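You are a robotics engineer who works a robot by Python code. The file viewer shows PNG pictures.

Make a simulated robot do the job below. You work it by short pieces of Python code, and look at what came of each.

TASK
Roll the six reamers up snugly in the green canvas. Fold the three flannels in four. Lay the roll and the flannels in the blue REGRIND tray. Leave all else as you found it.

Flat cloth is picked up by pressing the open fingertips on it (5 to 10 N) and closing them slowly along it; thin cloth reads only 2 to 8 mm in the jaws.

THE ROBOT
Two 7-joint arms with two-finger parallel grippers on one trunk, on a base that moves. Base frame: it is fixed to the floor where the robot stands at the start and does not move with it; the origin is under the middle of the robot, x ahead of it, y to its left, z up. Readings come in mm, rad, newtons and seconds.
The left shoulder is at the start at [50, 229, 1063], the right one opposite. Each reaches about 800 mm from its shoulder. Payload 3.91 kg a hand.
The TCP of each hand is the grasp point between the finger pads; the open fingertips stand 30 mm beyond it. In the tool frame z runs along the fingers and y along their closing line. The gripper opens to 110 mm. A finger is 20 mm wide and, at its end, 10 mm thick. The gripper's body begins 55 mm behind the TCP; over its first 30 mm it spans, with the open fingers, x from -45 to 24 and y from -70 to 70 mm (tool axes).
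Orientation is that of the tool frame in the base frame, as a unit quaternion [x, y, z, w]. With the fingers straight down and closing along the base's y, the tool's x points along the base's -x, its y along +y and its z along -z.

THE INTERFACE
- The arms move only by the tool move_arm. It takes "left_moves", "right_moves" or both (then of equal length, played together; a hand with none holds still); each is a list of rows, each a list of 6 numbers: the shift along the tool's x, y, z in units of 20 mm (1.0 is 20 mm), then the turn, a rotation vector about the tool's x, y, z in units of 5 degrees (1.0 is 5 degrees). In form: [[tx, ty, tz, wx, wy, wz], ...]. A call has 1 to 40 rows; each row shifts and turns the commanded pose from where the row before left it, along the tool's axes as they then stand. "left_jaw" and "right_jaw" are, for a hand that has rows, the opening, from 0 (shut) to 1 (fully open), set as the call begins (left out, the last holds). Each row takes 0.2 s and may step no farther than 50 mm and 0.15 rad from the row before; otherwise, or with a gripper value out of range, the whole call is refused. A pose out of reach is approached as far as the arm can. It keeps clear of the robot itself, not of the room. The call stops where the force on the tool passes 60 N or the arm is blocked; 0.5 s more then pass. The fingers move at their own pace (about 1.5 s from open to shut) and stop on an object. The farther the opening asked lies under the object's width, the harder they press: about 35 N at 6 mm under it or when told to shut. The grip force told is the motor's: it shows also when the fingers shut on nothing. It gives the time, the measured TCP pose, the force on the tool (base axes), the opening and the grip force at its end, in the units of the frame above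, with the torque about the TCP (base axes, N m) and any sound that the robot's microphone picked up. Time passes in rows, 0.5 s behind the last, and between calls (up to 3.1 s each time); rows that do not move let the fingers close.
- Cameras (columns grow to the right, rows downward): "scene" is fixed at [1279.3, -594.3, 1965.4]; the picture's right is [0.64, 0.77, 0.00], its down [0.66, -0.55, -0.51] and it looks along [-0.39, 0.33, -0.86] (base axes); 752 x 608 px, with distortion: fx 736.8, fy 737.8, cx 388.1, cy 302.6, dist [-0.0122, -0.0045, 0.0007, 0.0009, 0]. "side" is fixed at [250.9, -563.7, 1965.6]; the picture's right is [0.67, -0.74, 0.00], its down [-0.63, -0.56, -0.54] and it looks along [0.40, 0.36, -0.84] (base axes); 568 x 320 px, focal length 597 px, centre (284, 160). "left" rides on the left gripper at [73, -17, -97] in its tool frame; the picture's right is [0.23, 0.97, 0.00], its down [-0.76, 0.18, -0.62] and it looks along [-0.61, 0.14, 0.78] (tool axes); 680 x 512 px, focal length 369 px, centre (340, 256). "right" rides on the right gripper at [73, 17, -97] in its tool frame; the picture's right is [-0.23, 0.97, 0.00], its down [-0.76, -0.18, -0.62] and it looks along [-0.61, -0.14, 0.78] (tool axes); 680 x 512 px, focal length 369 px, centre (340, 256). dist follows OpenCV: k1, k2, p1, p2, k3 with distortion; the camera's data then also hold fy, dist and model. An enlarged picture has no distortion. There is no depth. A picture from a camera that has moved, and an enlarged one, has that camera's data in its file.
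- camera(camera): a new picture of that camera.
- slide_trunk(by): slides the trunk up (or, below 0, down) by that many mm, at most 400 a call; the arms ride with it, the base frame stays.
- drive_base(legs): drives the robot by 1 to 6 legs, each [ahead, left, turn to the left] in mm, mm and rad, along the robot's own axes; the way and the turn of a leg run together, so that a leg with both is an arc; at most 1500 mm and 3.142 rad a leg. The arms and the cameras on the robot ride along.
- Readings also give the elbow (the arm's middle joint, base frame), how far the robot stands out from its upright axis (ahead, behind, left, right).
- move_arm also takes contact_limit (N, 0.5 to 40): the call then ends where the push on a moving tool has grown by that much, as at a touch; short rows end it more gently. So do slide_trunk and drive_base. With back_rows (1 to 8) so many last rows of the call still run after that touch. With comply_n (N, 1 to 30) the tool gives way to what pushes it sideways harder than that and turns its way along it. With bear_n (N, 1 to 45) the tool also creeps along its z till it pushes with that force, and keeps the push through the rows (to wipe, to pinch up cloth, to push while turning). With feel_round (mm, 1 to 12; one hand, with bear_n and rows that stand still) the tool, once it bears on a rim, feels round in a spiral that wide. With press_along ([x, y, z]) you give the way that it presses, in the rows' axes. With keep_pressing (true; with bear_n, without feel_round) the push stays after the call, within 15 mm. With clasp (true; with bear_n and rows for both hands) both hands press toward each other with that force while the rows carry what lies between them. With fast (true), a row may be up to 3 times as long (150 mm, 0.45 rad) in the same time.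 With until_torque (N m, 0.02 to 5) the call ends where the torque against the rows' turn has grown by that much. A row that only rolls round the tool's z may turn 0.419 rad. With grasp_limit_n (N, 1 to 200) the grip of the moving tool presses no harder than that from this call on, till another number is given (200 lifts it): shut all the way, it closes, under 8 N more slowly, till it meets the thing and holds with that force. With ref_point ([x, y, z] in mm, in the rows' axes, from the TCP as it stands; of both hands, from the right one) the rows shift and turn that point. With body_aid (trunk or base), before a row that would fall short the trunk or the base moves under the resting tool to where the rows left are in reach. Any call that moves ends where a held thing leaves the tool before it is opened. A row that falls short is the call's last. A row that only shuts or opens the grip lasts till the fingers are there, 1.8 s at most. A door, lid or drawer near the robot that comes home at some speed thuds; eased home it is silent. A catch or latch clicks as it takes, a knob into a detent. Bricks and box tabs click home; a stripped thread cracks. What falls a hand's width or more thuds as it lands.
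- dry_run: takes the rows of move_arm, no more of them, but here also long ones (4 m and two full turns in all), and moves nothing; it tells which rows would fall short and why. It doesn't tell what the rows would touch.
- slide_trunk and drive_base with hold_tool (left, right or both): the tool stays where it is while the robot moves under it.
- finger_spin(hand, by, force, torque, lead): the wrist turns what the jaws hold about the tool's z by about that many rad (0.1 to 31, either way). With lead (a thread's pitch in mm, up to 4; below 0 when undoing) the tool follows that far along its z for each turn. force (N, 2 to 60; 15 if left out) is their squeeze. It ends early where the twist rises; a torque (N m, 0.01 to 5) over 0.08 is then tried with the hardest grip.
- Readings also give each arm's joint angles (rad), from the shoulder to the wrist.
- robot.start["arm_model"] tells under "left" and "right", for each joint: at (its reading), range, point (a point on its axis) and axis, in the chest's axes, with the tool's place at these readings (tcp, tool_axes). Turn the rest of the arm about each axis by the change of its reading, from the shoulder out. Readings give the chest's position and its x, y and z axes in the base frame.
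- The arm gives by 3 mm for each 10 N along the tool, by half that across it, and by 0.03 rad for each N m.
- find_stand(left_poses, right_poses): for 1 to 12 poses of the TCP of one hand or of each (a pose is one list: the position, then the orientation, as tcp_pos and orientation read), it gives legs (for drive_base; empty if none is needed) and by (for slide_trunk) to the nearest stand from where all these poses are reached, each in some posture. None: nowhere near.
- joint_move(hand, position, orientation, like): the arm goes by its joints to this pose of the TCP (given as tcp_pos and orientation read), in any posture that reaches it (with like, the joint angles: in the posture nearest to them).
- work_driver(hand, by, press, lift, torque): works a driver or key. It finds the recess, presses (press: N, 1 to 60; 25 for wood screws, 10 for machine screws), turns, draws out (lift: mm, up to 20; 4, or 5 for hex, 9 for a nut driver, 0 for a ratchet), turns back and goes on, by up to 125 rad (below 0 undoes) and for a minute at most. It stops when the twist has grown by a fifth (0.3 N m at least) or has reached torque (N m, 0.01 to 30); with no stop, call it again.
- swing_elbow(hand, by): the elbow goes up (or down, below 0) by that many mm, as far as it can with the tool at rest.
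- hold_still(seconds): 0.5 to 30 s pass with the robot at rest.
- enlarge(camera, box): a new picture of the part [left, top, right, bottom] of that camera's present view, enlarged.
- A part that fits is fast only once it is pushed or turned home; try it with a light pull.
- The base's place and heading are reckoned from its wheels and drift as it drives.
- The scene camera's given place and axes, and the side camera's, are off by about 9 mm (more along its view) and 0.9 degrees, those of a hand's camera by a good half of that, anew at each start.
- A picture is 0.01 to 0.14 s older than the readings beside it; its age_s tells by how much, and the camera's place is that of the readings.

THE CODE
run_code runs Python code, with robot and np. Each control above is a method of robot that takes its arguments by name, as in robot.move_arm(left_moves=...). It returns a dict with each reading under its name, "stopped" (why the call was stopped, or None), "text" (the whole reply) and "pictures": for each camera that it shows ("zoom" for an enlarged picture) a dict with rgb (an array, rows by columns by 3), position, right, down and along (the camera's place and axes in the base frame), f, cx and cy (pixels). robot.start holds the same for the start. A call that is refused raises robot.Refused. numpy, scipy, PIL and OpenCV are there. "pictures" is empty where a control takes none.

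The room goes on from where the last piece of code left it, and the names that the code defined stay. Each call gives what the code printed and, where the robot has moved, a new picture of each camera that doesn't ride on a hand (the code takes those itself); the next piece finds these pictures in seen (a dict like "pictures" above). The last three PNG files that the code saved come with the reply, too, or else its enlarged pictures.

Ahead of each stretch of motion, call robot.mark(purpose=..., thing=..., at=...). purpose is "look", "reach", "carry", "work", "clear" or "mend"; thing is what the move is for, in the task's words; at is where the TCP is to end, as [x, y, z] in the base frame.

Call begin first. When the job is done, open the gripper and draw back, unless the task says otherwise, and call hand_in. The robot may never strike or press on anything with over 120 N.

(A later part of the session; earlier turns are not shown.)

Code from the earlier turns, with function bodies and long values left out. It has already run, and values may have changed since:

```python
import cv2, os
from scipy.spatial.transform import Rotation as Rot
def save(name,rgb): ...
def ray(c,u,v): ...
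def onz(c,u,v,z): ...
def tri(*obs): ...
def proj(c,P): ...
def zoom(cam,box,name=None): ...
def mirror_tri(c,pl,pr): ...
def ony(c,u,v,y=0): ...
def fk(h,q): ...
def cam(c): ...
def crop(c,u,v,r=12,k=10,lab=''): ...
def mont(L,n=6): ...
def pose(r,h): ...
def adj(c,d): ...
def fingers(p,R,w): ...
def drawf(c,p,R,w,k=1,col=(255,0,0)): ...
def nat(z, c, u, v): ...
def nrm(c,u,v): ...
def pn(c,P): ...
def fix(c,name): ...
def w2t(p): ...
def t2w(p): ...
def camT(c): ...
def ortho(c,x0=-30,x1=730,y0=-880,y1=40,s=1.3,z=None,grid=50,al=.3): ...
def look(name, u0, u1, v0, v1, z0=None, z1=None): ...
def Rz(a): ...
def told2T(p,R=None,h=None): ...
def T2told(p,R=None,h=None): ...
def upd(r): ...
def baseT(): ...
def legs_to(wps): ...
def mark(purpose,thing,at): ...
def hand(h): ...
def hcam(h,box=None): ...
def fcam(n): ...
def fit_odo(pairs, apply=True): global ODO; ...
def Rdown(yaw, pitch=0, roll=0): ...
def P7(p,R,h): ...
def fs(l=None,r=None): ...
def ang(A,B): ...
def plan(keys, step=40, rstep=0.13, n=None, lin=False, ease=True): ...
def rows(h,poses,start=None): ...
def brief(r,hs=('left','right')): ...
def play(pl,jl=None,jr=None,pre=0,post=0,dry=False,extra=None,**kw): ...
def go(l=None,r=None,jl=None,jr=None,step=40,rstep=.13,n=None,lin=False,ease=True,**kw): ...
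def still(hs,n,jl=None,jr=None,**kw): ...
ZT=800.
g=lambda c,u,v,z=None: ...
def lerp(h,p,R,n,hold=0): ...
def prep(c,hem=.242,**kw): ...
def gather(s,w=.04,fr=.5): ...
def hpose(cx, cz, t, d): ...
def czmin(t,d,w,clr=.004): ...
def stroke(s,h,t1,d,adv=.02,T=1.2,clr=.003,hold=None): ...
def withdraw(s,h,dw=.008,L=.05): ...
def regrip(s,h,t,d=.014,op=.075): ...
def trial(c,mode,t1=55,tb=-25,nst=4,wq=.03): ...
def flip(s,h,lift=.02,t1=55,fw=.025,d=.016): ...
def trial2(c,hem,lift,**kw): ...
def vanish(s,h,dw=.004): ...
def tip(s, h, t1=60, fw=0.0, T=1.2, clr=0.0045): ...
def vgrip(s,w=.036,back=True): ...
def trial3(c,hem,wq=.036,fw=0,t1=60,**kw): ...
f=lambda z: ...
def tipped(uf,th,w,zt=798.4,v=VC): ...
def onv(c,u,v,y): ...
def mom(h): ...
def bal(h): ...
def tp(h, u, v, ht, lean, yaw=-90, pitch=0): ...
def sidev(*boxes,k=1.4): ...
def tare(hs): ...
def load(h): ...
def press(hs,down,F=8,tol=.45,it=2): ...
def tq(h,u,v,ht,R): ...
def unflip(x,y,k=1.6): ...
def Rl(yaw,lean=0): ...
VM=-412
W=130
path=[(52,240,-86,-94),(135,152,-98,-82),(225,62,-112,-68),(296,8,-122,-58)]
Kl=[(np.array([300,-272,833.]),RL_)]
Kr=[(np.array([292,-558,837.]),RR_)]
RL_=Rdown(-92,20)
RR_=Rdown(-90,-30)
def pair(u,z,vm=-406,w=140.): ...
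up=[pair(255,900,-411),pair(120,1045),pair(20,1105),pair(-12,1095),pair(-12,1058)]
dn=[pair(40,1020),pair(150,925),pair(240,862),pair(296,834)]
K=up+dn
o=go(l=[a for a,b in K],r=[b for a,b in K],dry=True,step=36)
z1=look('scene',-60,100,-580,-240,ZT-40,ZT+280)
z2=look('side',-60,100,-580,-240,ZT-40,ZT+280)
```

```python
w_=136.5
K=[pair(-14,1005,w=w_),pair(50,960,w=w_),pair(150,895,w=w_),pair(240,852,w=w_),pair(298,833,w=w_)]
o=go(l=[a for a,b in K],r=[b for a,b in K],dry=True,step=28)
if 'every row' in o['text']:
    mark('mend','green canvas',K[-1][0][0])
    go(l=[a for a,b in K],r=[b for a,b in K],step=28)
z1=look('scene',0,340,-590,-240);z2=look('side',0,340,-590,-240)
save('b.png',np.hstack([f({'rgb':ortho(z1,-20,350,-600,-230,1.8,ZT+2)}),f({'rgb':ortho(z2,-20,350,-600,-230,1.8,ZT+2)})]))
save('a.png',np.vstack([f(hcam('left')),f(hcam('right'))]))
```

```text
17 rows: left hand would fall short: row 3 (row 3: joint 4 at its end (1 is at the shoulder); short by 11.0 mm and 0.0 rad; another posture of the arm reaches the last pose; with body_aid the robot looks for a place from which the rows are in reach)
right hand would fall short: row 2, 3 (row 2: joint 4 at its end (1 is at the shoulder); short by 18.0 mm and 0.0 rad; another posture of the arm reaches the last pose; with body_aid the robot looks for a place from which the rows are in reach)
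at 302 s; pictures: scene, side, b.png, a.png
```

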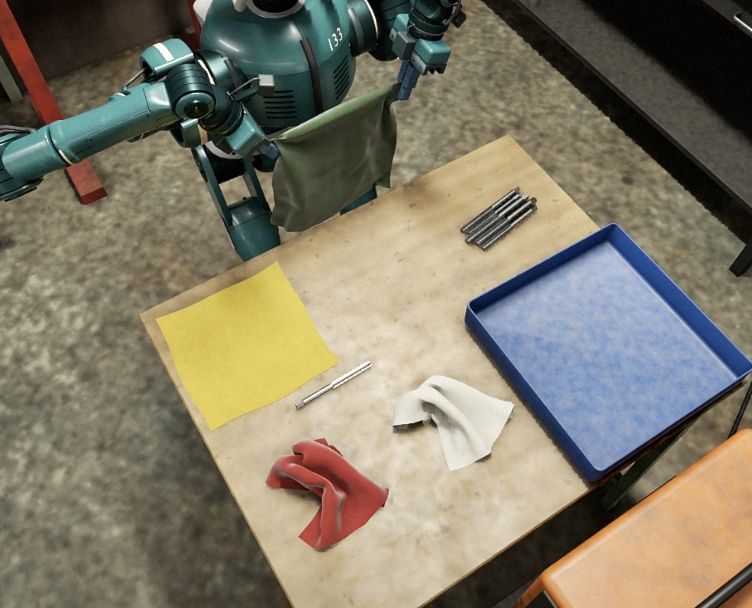

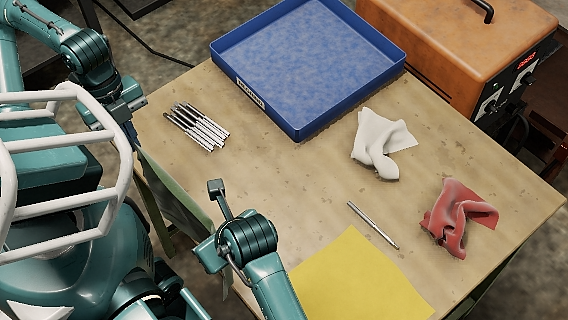

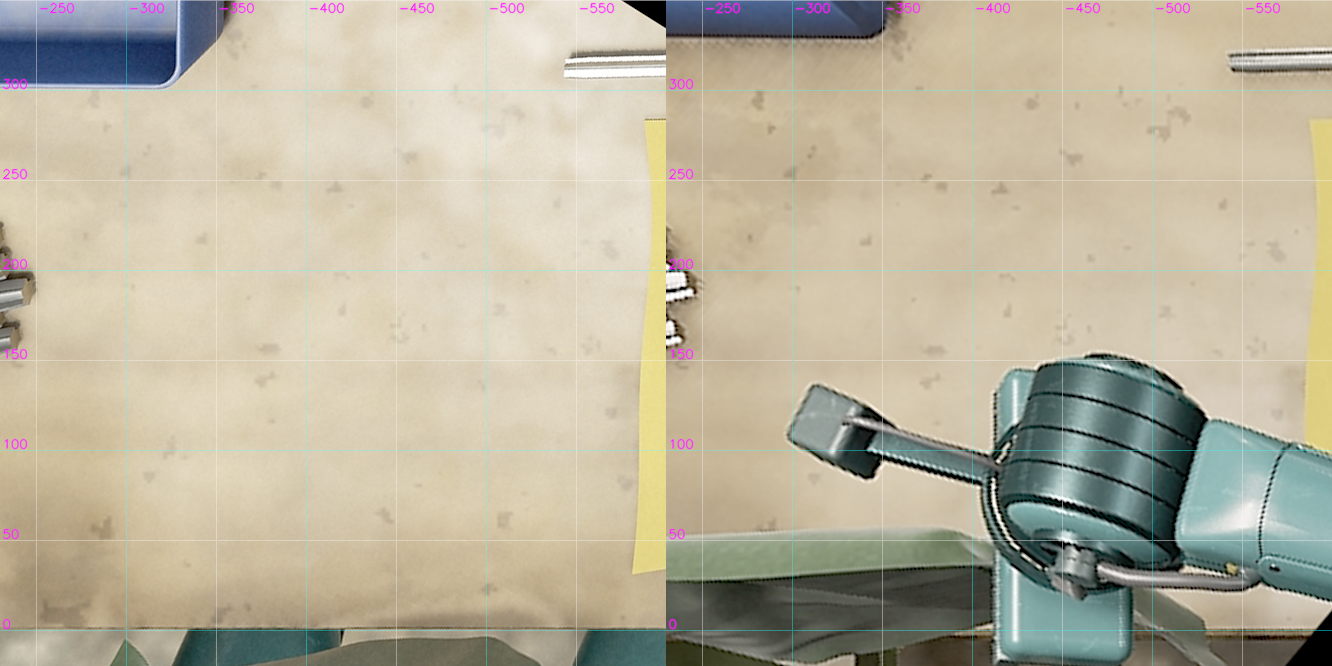

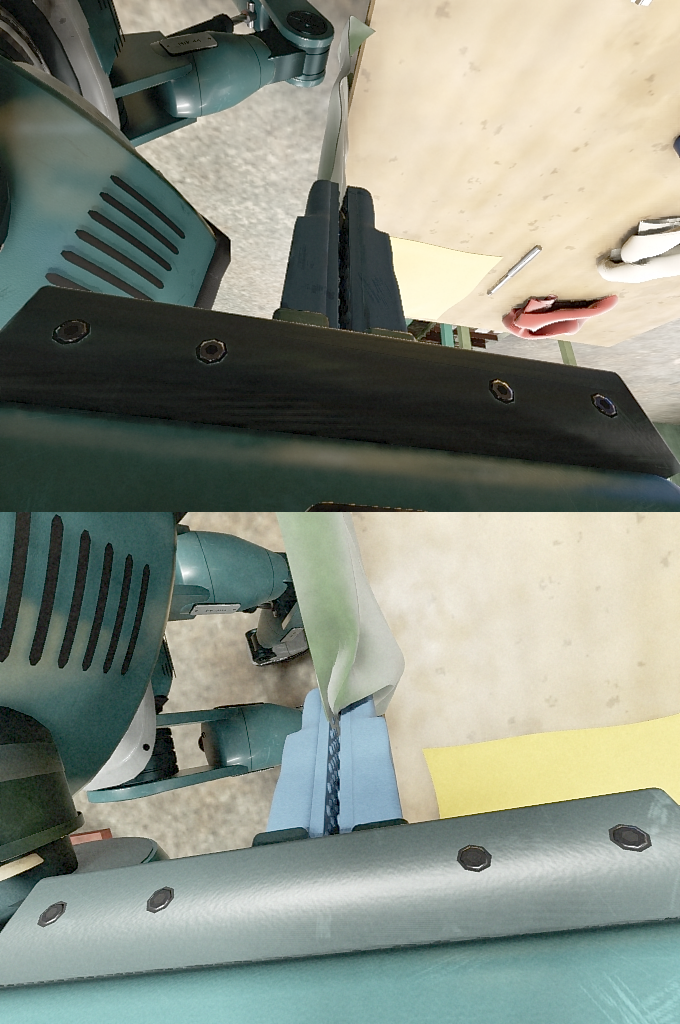

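```python
def pairL(u,z,lean,w=136.5,vm=-406):
    Q=Rot.from_euler('y',lean,degrees=True).as_matrix()
    return (np.array([u,vm+w,z]),Q@RL_),(np.array([u,vm-w,z+4]),Q@RR_)
K=[pairL(-14,1003,16),pairL(50,958,22),pairL(150,895,20),pairL(240,855,10),pairL(298,834,3)]
o=go(l=[a for a,b in K],r=[b for a,b in K],dry=True,step=28)
if 'every row' in o['text']:
    mark('mend','green canvas',K[-1][0][0])
    go(l=[a for a,b in K],r=[b for a,b in K],step=28)
z1=look('scene',0,340,-590,-240);z2=look('side',0,340,-590,-240)
save('b.png',np.hstack([f({'rgb':ortho(z1,-20,350,-600,-230,1.8,ZT+2)}),f({'rgb':ortho(z2,-20,350,-600,-230,1.8,ZT+2)})]))
save('a.png',np.vstack([f(hcam('left')),f(hcam('right'))]))
```

```text
18 rows: every row is in reach
left [ 297.7 -266.1  834.5] z [-0.06, -0.34, -0.94] F [ 0.  -2.2  0.1] w 1.8 g 34.6
right [ 298.8 -546.8  838.6] z [-0.04, 0.49, -0.87] F [-0.2  2.2  0.3] w 2.1 g 34.6
t 306.4 ["left joints allow a turn about the tool's z of: [2.094, -4.189]", "right joints allow a turn about the tool's z of: [4.363, -1.92]", 'stops so far: 1']
at 306 s; pictures: scene, side, b.png, a.png
```

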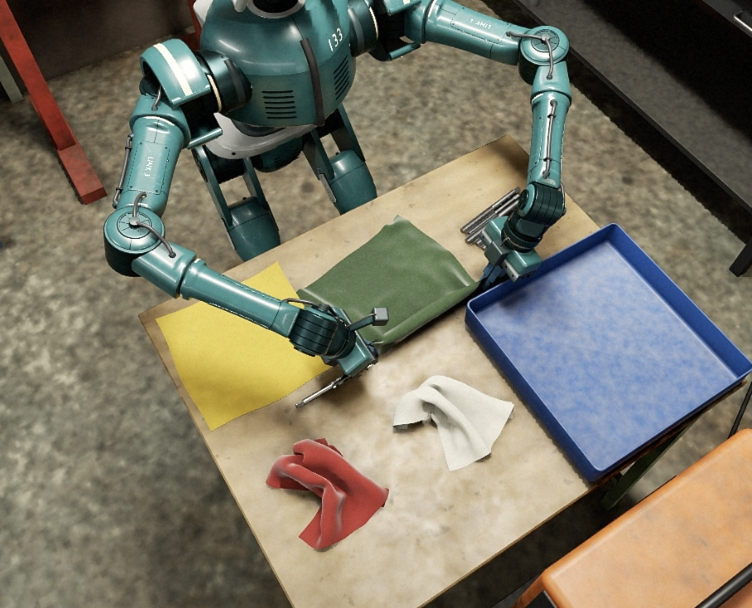

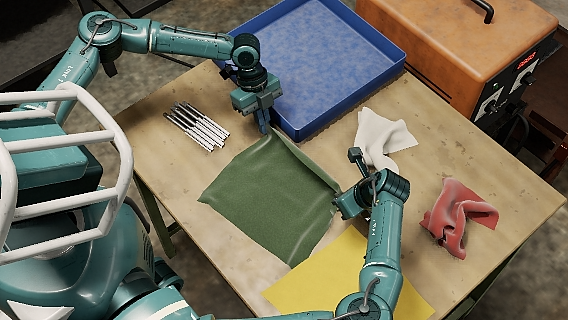

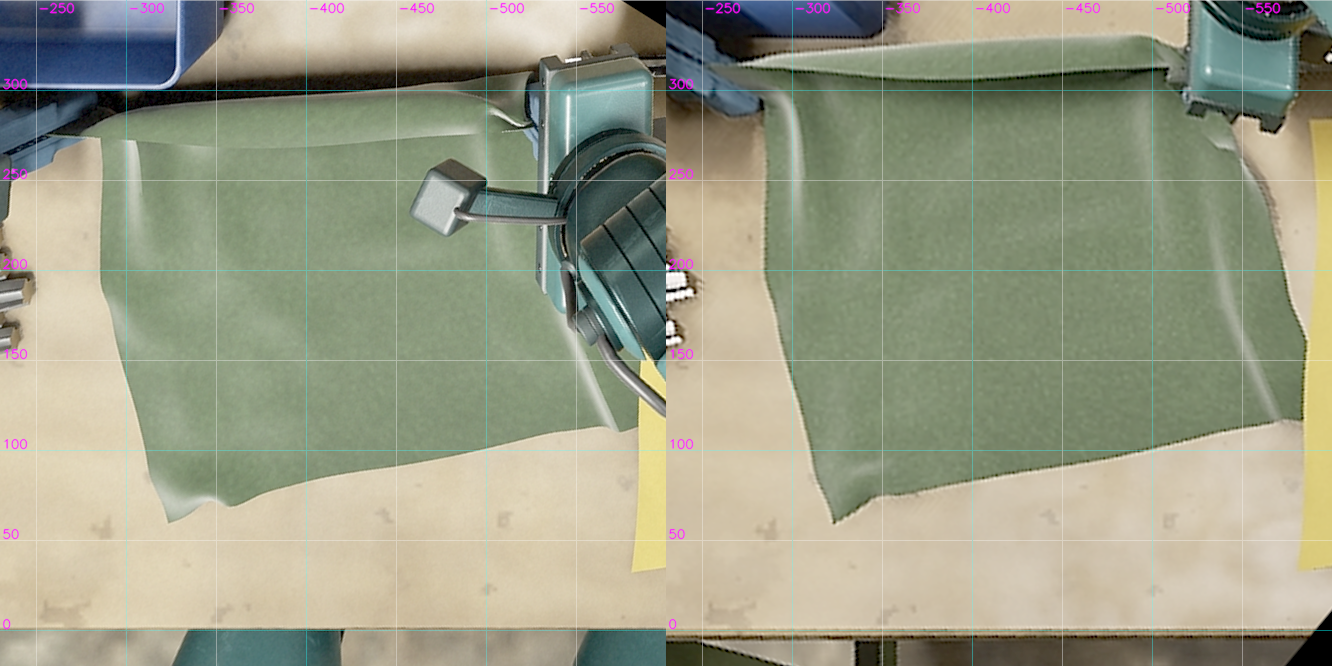

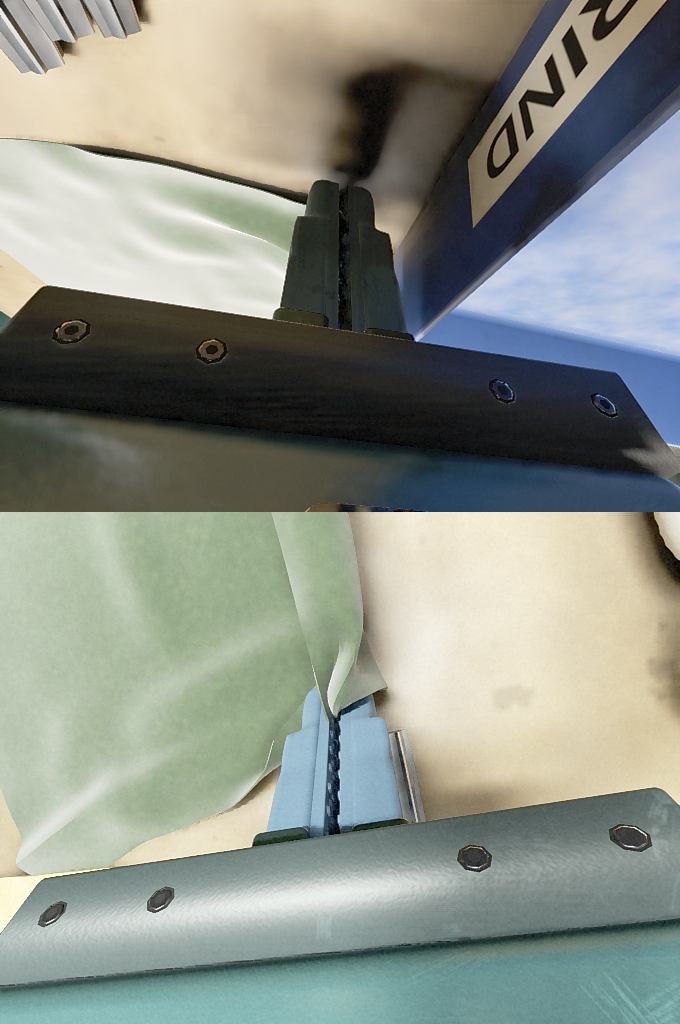

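```python
pL,QL=hand('left');pR,QR=hand('right')
Kl=[(pL+[-2,14,16],QL),(pL+[-20,22,60],Rdown(-90,12)),tq('left',150,-320,60,Rdown(-88,4)),tq('left',98,-345,22,Rdown(-85))]
Kr=[(pR+[-6,-16,16],QR),(pR+[-25,-26,60],Rdown(-90,-20)),tq('right',180,-555,60,Rdown(-86,-6)),tq('right',142,-545,22,Rdown(-82))]
pl=plan({'left':Kl,'right':Kr},step=[12,28,40,26])
pl={'left':[(pL+[0,0,0],QL)]+pl['left'],'right':[(pR+[-3,0,0],QR)]+pl['right']}
o=play(pl,dry=True)
if 'every row' in o['text']:
    mark('clear','green canvas',Kl[-1][0])
    play(pl,jl=18,jr=18)
z1=look('scene',0,340,-610,-240);z2=look('side',0,340,-610,-240)
save('b.png',np.hstack([f({'rgb':ortho(z1,-20,350,-620,-230,1.8,ZT+2)}),f({'rgb':ortho(z2,-20,350,-620,-230,1.8,ZT+2)})]))
save('a.png',np.vstack([f(hcam('left')),f(hcam('right'))]))
```

```text
13 rows: every row is in reach
left [  99.  -344.8  850.1] z [0.0, 0.0, -1.0] F [0.2 0.1 0.4] w 17.7 g 0.1
right [ 142.9 -545.4  854.7] z [0.0, -0.01, -1.0] F [-0.1 -0.1  0.1] w 18.0 g 0.2
t 309.5 ["left joints allow a turn about the tool's z of: [2.967, -2.967]", "right joints allow a turn about the tool's z of: [3.491, -2.618]", 'stops so far: 1']
at 309 s; pictures: scene, side, b.png, a.png
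```

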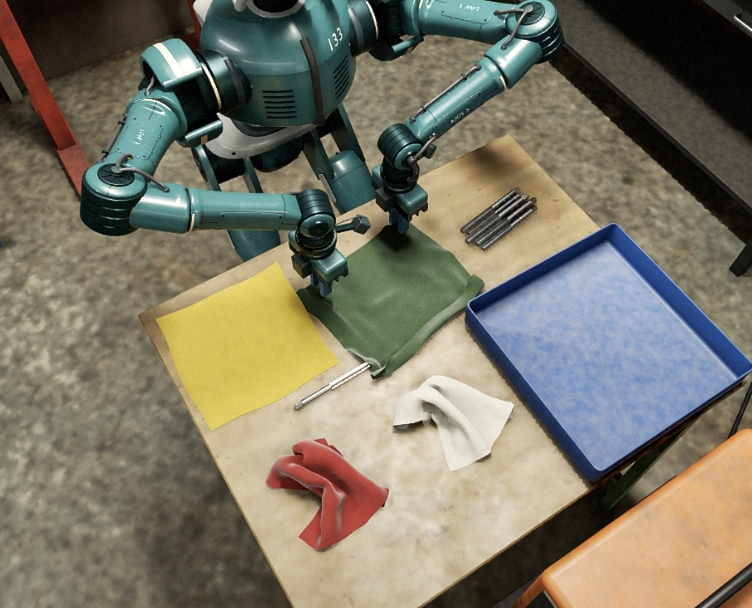

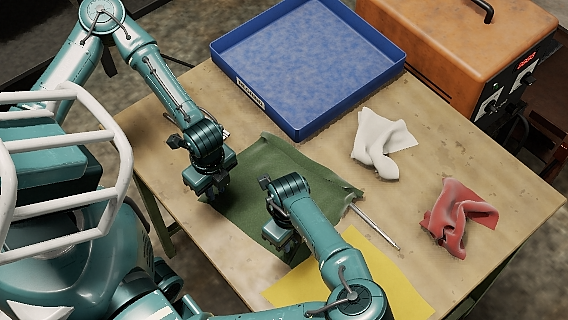

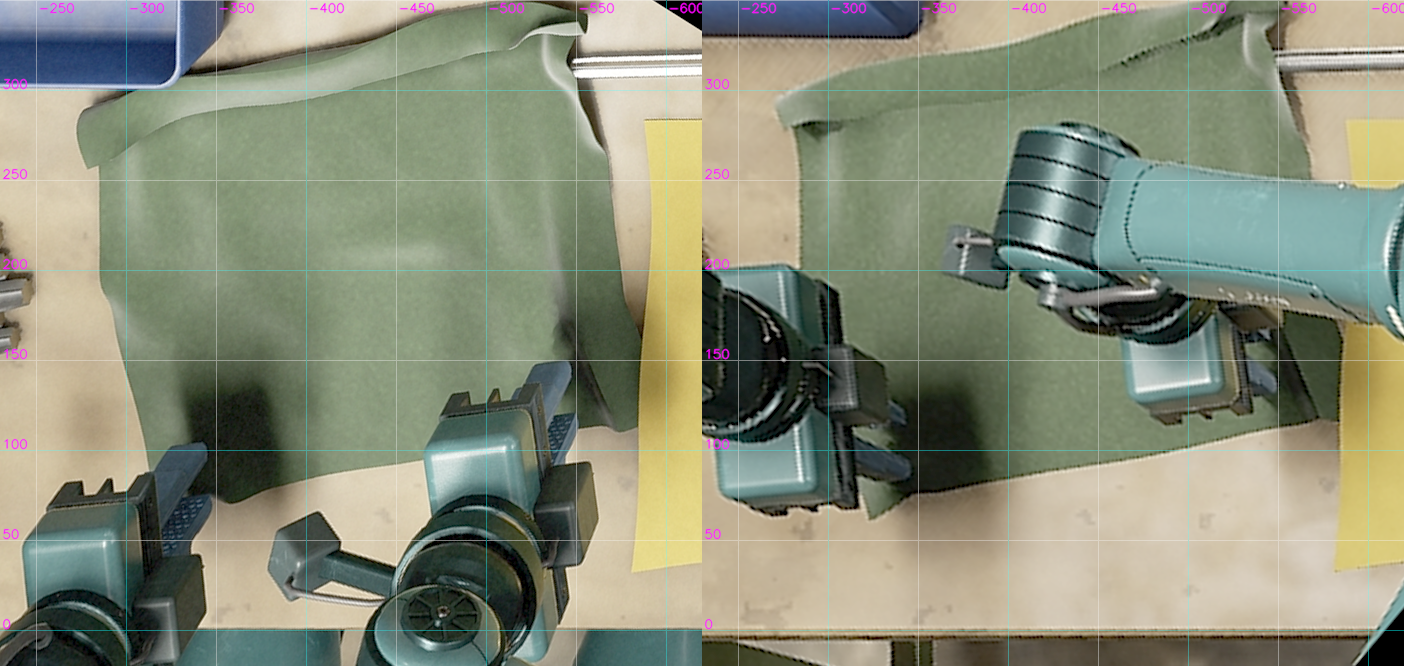

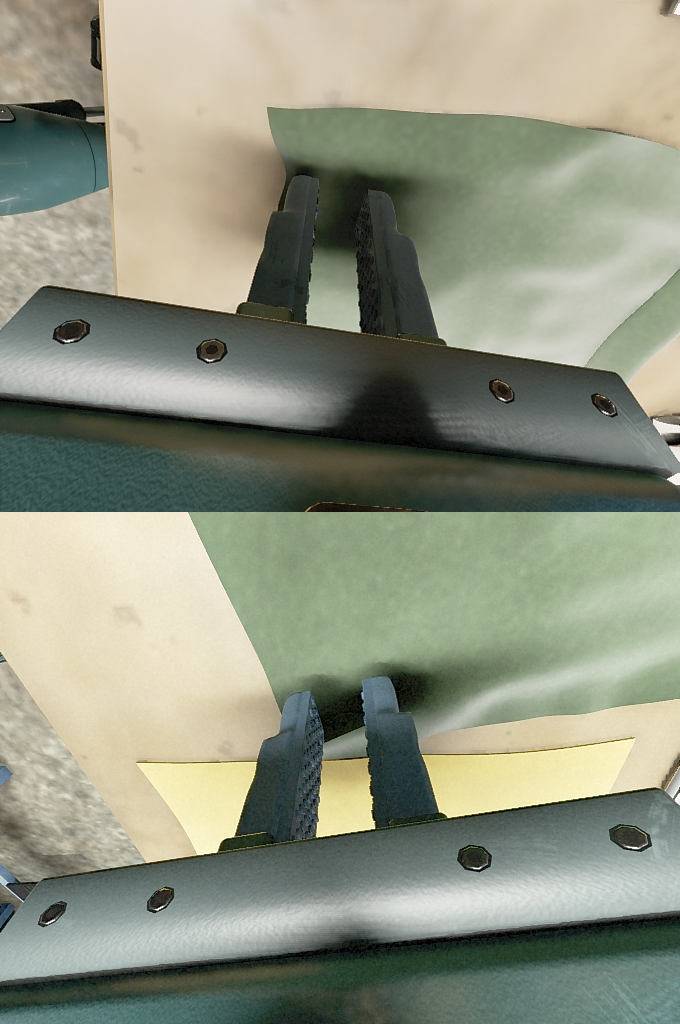

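```python
mark('mend','green canvas',tq('left',60,-293,0,Rdown(-95))[0])
go(l=[tq('left',99,-345,.5,Rdown(-85))],r=[tq('right',143,-545,.5,Rdown(-82))],n=2,ease=False)
Kl=[tq('left',99,-344,0,Rdown(-85)),tq('left',94,-300,0,Rdown(-92)),tq('left',60,-293,0,Rdown(-95))]
Kr=[tq('right',143,-545,0,Rdown(-82)),tq('right',100,-505,0,Rdown(-89)),tq('right',58,-499,0,Rdown(-92))]
for h,K in(('left',Kl),('right',Kr)):
    for k in K: k[0][2]=hand(h)[0][2]
go(l=Kl[1:],r=Kr[1:],step=16,pre=1,bear_n=4)
z1=look('scene',0,340,-610,-240);z2=look('side',0,340,-610,-240)
save('b.png',np.hstack([f({'rgb':ortho(z1,-20,350,-620,-230,1.8,ZT+2)}),f({'rgb':ortho(z2,-20,350,-620,-230,1.8,ZT+2)})]))
```

```text
left [  98.7 -344.7  829.3] z [0.0, 0.0, -1.0] F [0.1 0.  2.7] w 17.7 g 0.3
right [ 143.  -544.7  833.3] z [-0.0, 0.0, -1.0] F [-0.2 -0.2  0.4] w 18.0 g 0.1
t 310.4 ["left joints allow a turn about the tool's z of: [2.967, -3.316]", "right joints allow a turn about the tool's z of: [3.491, -2.618]", 'stops so far: 1']
left [  59.9 -293.5  829.4] z [-0.0, -0.0, -1.0] F [1.1 0.4 3.2] w 17.7 g 0.1
right [  58.3 -499.   832.6] z [0.01, 0.0, -1.0] F [ 1.4 -0.6  5.5] w 18.0 g 0.1
t 312.6 ["left joints allow a turn about the tool's z of: [2.967, -2.967]", "right joints allow a turn about the tool's z of: [2.793, -3.142]", 'stops so far: 1']
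at 313 s; pictures: scene, side, b.png
```

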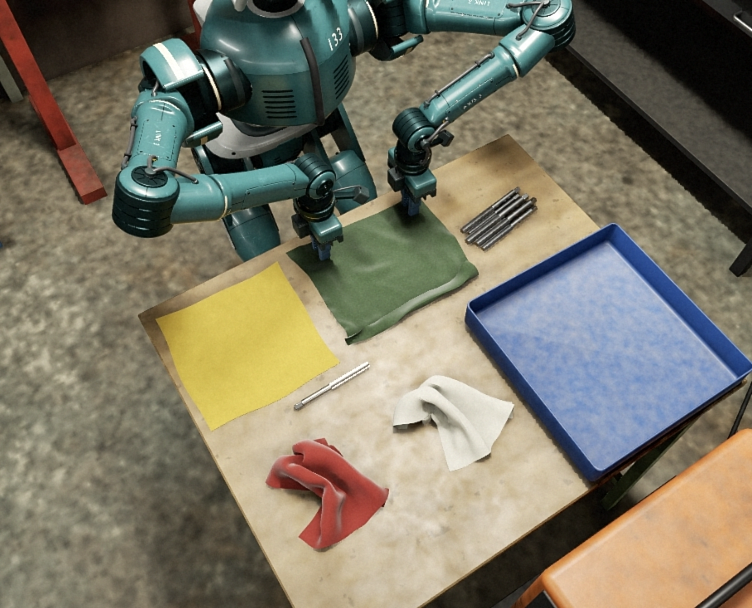

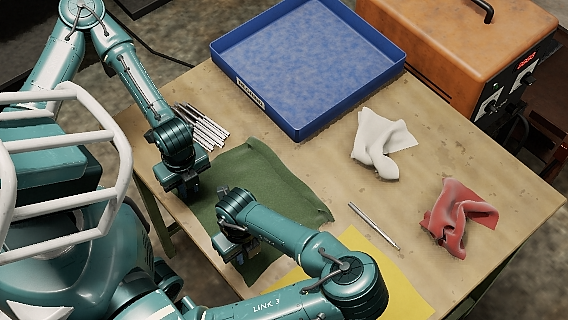

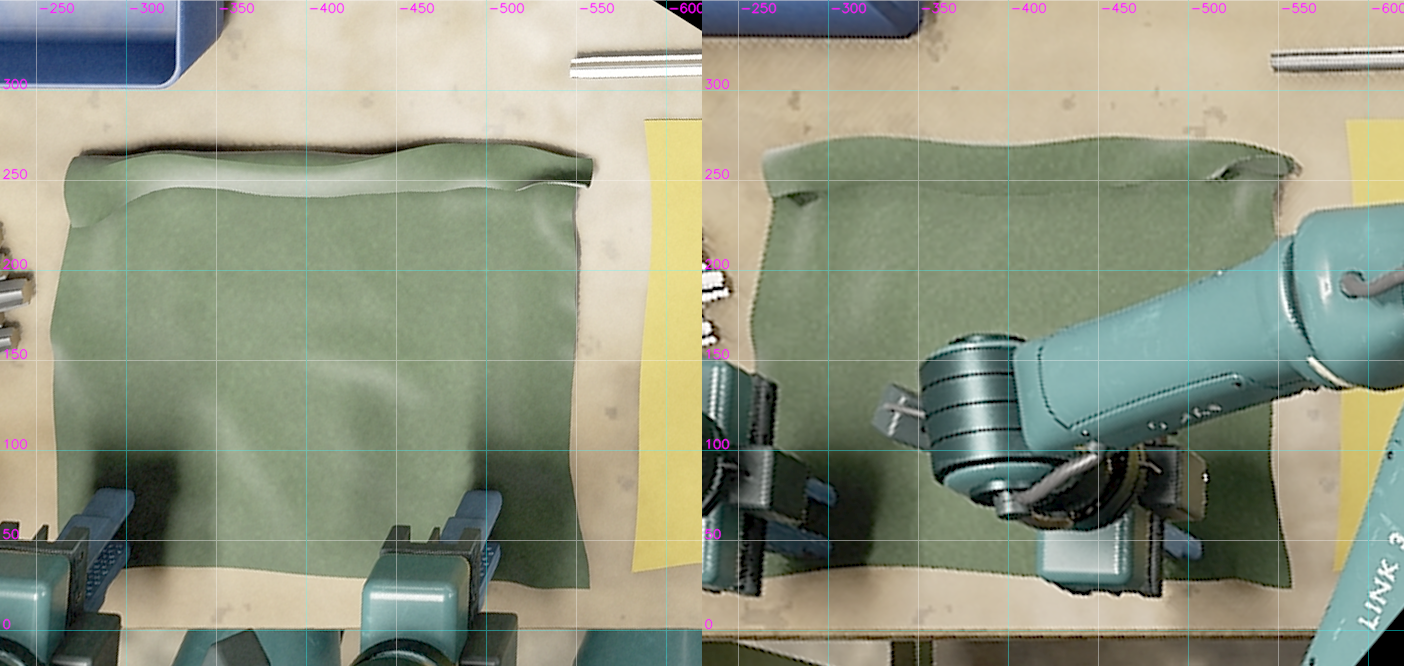

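```python
z1=look('scene',120,240,-270,-50,z1=ZT+15)
save('a.png',f({'rgb':ortho(z1,100,260,-290,-30,4,ZT+7,grid=20,al=.2)}))
z2=look('scene',290,345,-720,-520,z1=ZT+15);z3=look('side',290,345,-720,-520,z1=ZT+15)
save('b.png',np.vstack([f({'rgb':ortho(z,285,350,-730,-510,4,ZT+5,grid=20,al=.2)}) for z in(z2,z3)]))
z4=look('scene',220,290,-580,-240,z1=ZT+25);z5=look('side',220,290,-580,-240,z1=ZT+25)
save('c.png',np.vstack([f(z4),cv2.resize(f(z5),(752,424))]))
```

```text
at 313 s; pictures: a.png, b.png, c.png
```

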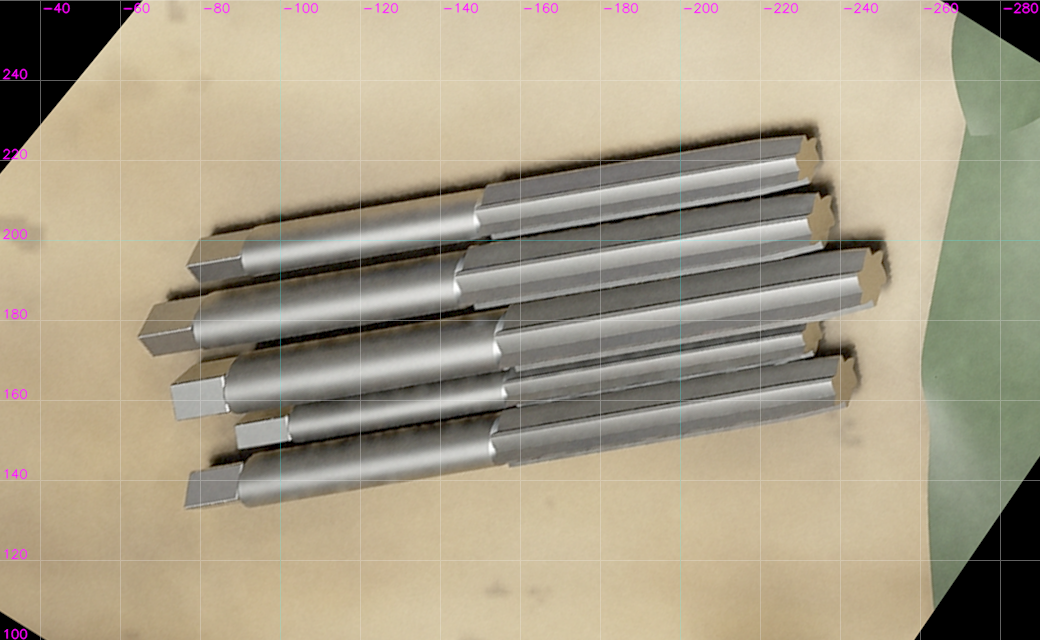

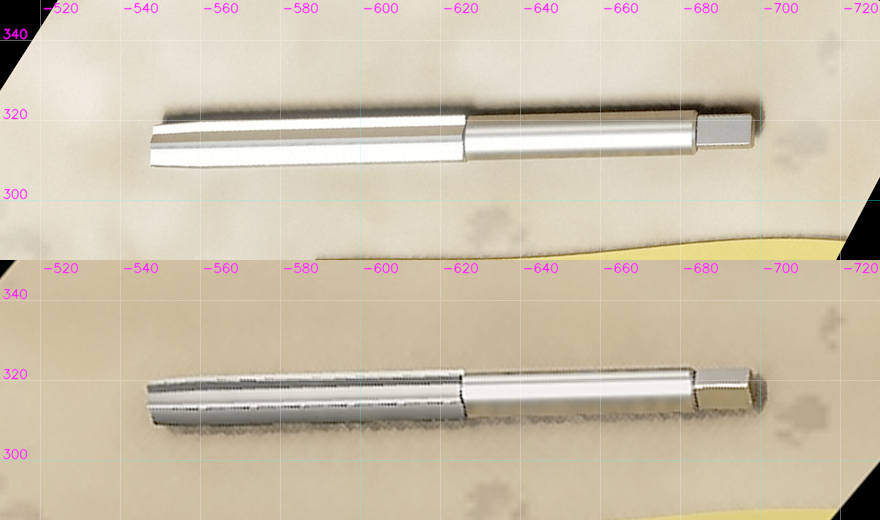

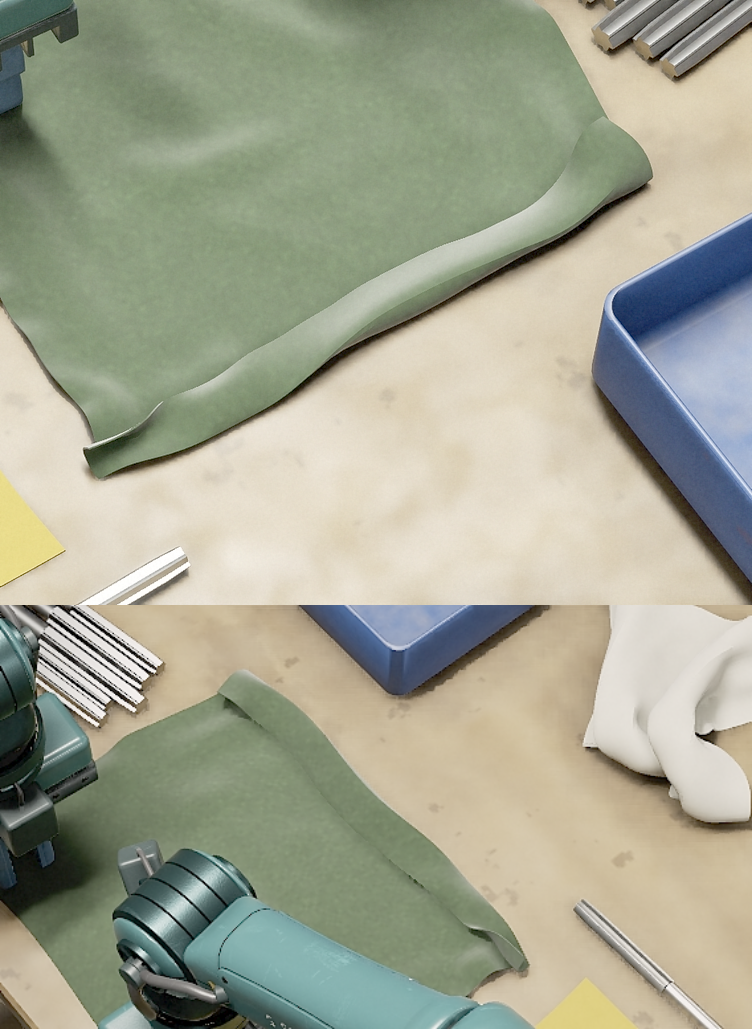

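```python
RLr=Rdown(-80.6);RRr=Rdown(-89)
Kl=[tq('left',66,-288,32,Rdown(-93)),tq('left',150,-200,52,Rdown(-85)),tq('left',181.5,-166,30,RLr),tq('left',181.5,-166,1,RLr)]
Kr=[tq('right',66,-502,32,Rdown(-92)),tq('right',240,-585,58,Rdown(-90)),tq('right',316.5,-616,30,RRr),tq('right',316.5,-616,.5,RRr)]
o=go(l=Kl,r=Kr,dry=True,step=[22,48,36,13])
if 'every row' in o['text']:
    mark('mend','reamers',Kl[-1][0])
    go(l=Kl,r=Kr,step=[22,48,36,13],jl=90,jr=26)
save('a.png',np.vstack([f(hcam('left')),f(hcam('right'))]))
```

```text
14 rows: every row is in reach
left [ 181.5 -165.2  828.2] z [-0.0, -0.0, -1.0] F [ 0.4 -0.1  0.3] w 89.7 g 0.0
right [ 316.  -616.2  832.4] z [0.0, -0.01, -1.0] F [-1.  -1.3  4.5] w 25.8 g 0.1
t 315.7 ["left joints allow a turn about the tool's z of: [2.443, -3.491]", "right joints allow a turn about the tool's z of: [4.014, -2.094]", 'stops so far: 1']
at 316 s; pictures: scene, side, a.png
```

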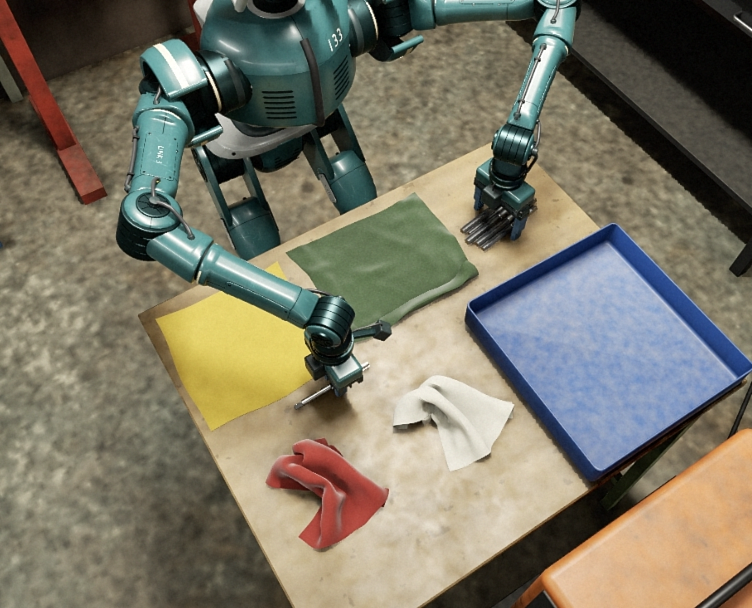

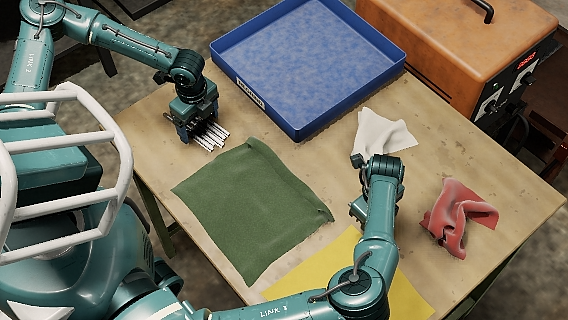

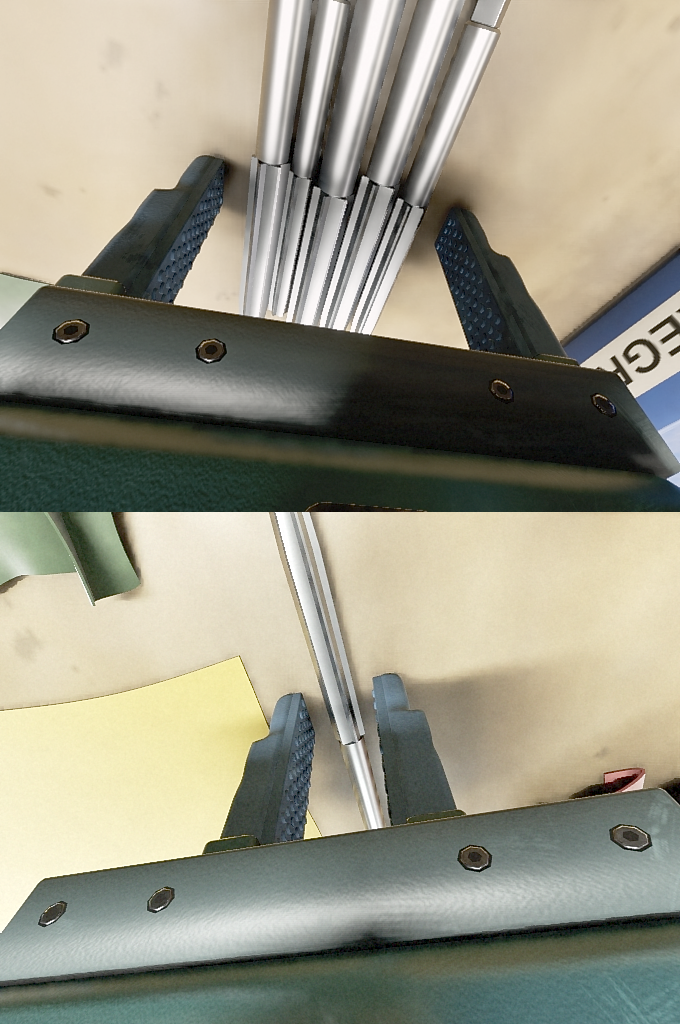

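```python
pL,QL=hand('left');pR,QR=hand('right');tare(['left','right'])
play({'left':lerp('left',pL,QL,1,hold=4),'right':lerp('right',pR+[0,0,2.5],QR,1,hold=4)},jl=0,jr=0)
z1=look('scene',120,240,-270,-50,z1=ZT+45);z2=look('side',120,240,-270,-50,z1=ZT+45)
save('b.png',np.vstack([f(z1),cv2.resize(f(z2),(752,424))]))
save('a.png',np.vstack([f(hcam('left')),f(hcam('right'))]))
```

```text
left [ 181.4 -165.2  827.1] z [-0.0, -0.0, -1.0] F [ 0.3 -0.1 -2.4] w 33.0 g 35.2
right [ 316.3 -616.1  832.5] z [-0.01, -0.0, -1.0] F [0.2 0.1 0.5] w 11.4 g 35.0
t 316.8 ["left joints allow a turn about the tool's z of: [2.443, -3.491]", "right joints allow a turn about the tool's z of: [4.014, -2.094]", 'stops so far: 1']
at 319 s; pictures: scene, side, b.png, a.png
```

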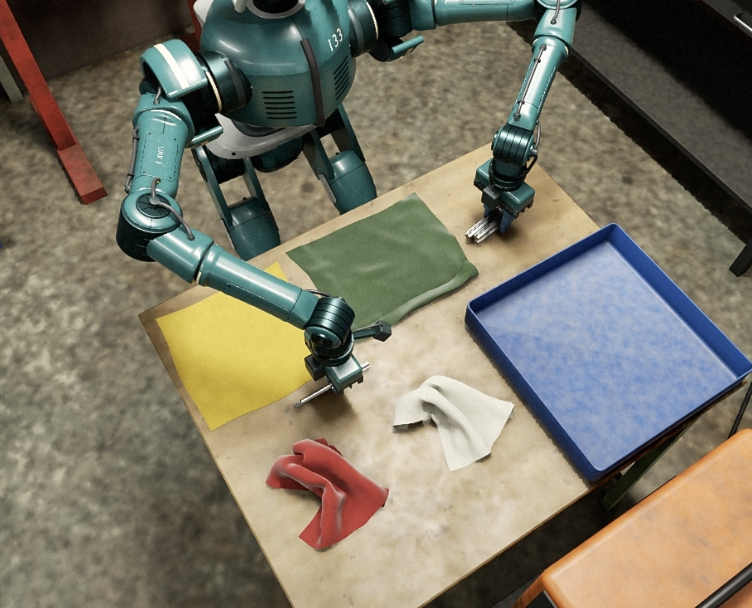

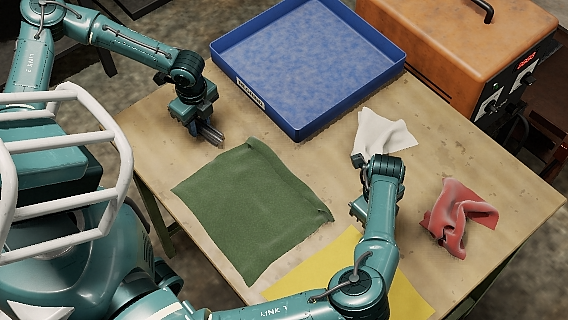

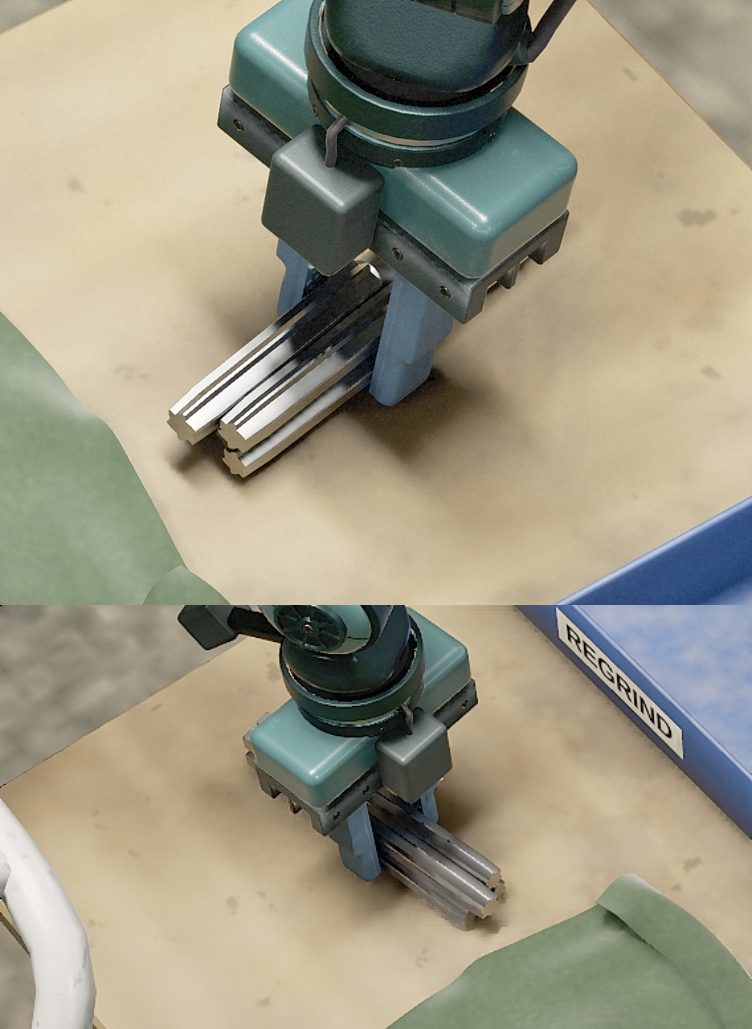

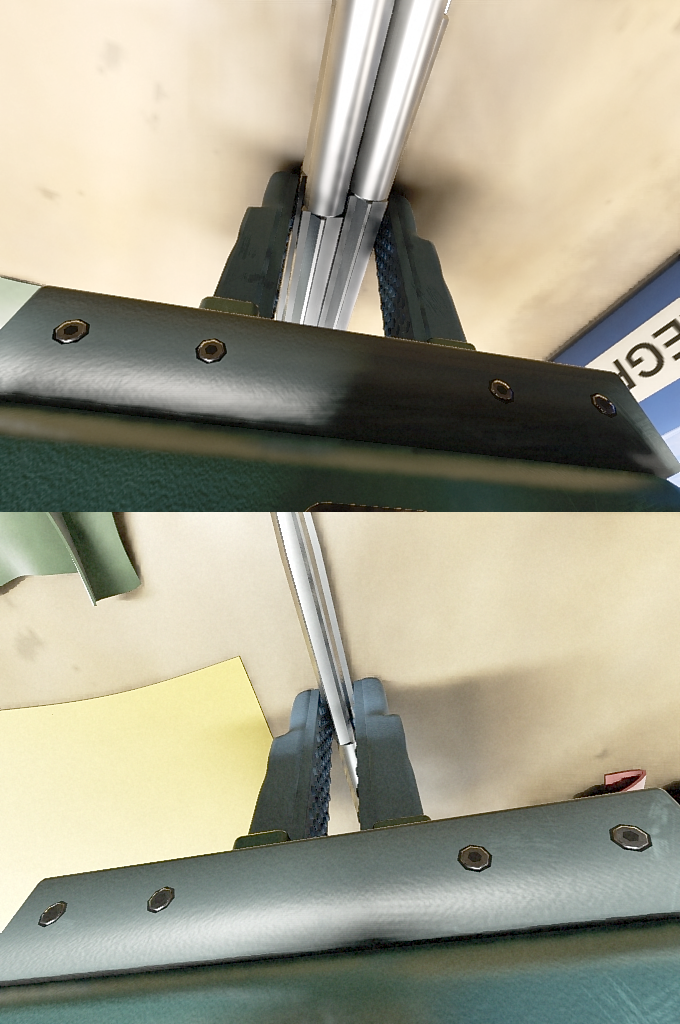

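```python
RV=Rdown(-90)
Kl=[(np.array([181.5,-172,845.]),RLr),(np.array([181,-290,847.]),Rdown(-85)),(np.array([180,-408,843.]),RV),(np.array([180,-415,830.]),RV)]
Kr=[(np.array([314,-616,850.]),RRr),tq('right',280,-612,45,RV),tq('right',225,-612,60,RV),tq('right',215,-612,60,RV)]
o=go(l=Kl,r=Kr,dry=True,step=[11,34,34,8])
if 'every row' in o['text']:
    mark('mend','reamers',Kl[-1][0])
    go(l=Kl,r=Kr,step=[11,34,34,8])
z1=look('scene',120,240,-520,-300,z1=ZT+45);z2=look('side',120,240,-520,-300,z1=ZT+45)
save('b.png',np.vstack([f(z1),cv2.resize(f(z2),(752,424))]))
save('a.png',f(hcam('left')))
```

```text
13 rows: every row is in reach
left [ 180.6 -415.4  828.8] z [-0.0, 0.0, -1.0] F [ 0.2  0.  -2.7] w 33.0 g 34.9
right [ 215.2 -611.9  892. ] z [0.0, -0.01, -1.0] F [ 0.4 -0.3 -0.8] w 11.4 g 35.0
t 324.2 ["left joints allow a turn about the tool's z of: [2.793, -3.665]", "right joints allow a turn about the tool's z of: [3.665, -2.269]", 'stops so far: 1']
at 324 s; pictures: scene, side, b.png, a.png
```

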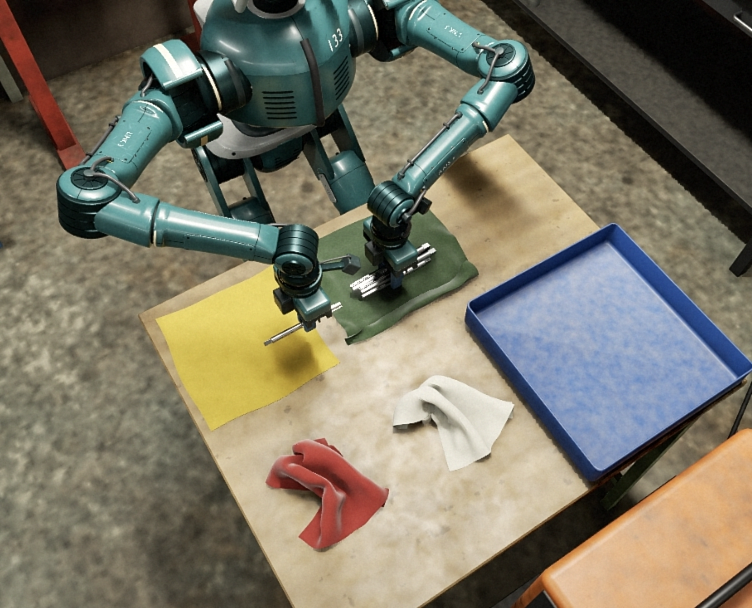

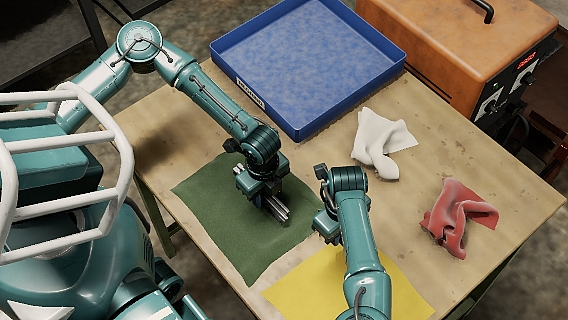

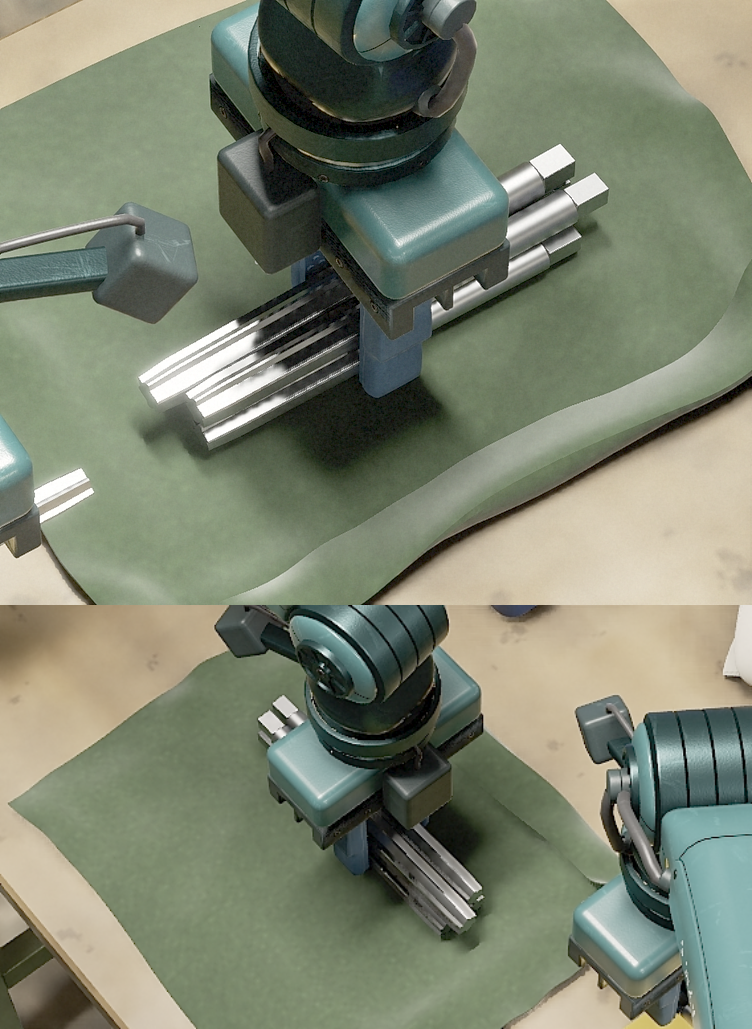

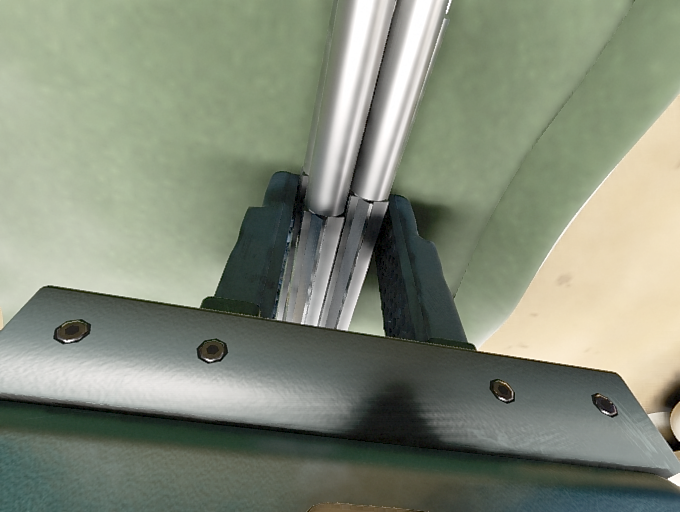

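```python
pL,QL=hand('left')
play({'left':lerp('left',pL+[0,0,.7],QL,1)},jl=39)
a1=f(hcam('left'))
still(['left'],1,jl=46)
z1=look('scene',120,240,-520,-300,z1=ZT+45);z2=look('side',120,240,-520,-300,z1=ZT+45)
save('b.png',np.vstack([f(z1),cv2.resize(f(z2),(752,424))]))
save('a.png',np.vstack([a1,f(hcam('left'))]))
```

```text
left [ 181.1 -415.2  830.6] z [-0.0, 0.0, -1.0] F [0.3 0.  0.3] w 39.0 g 0.0
t 325.6 ["left joints allow a turn about the tool's z of: [2.793, -3.665]", 'stops so far: 1']
left [ 181.1 -415.2  830.5] z [-0.0, 0.0, -1.0] F [0.4 0.1 0.2] w 45.9 g 0.0
t 326.6 ["left joints allow a turn about the tool's z of: [2.793, -3.665]", 'stops so far: 1']
at 327 s; pictures: scene, side, b.png, a.png
```

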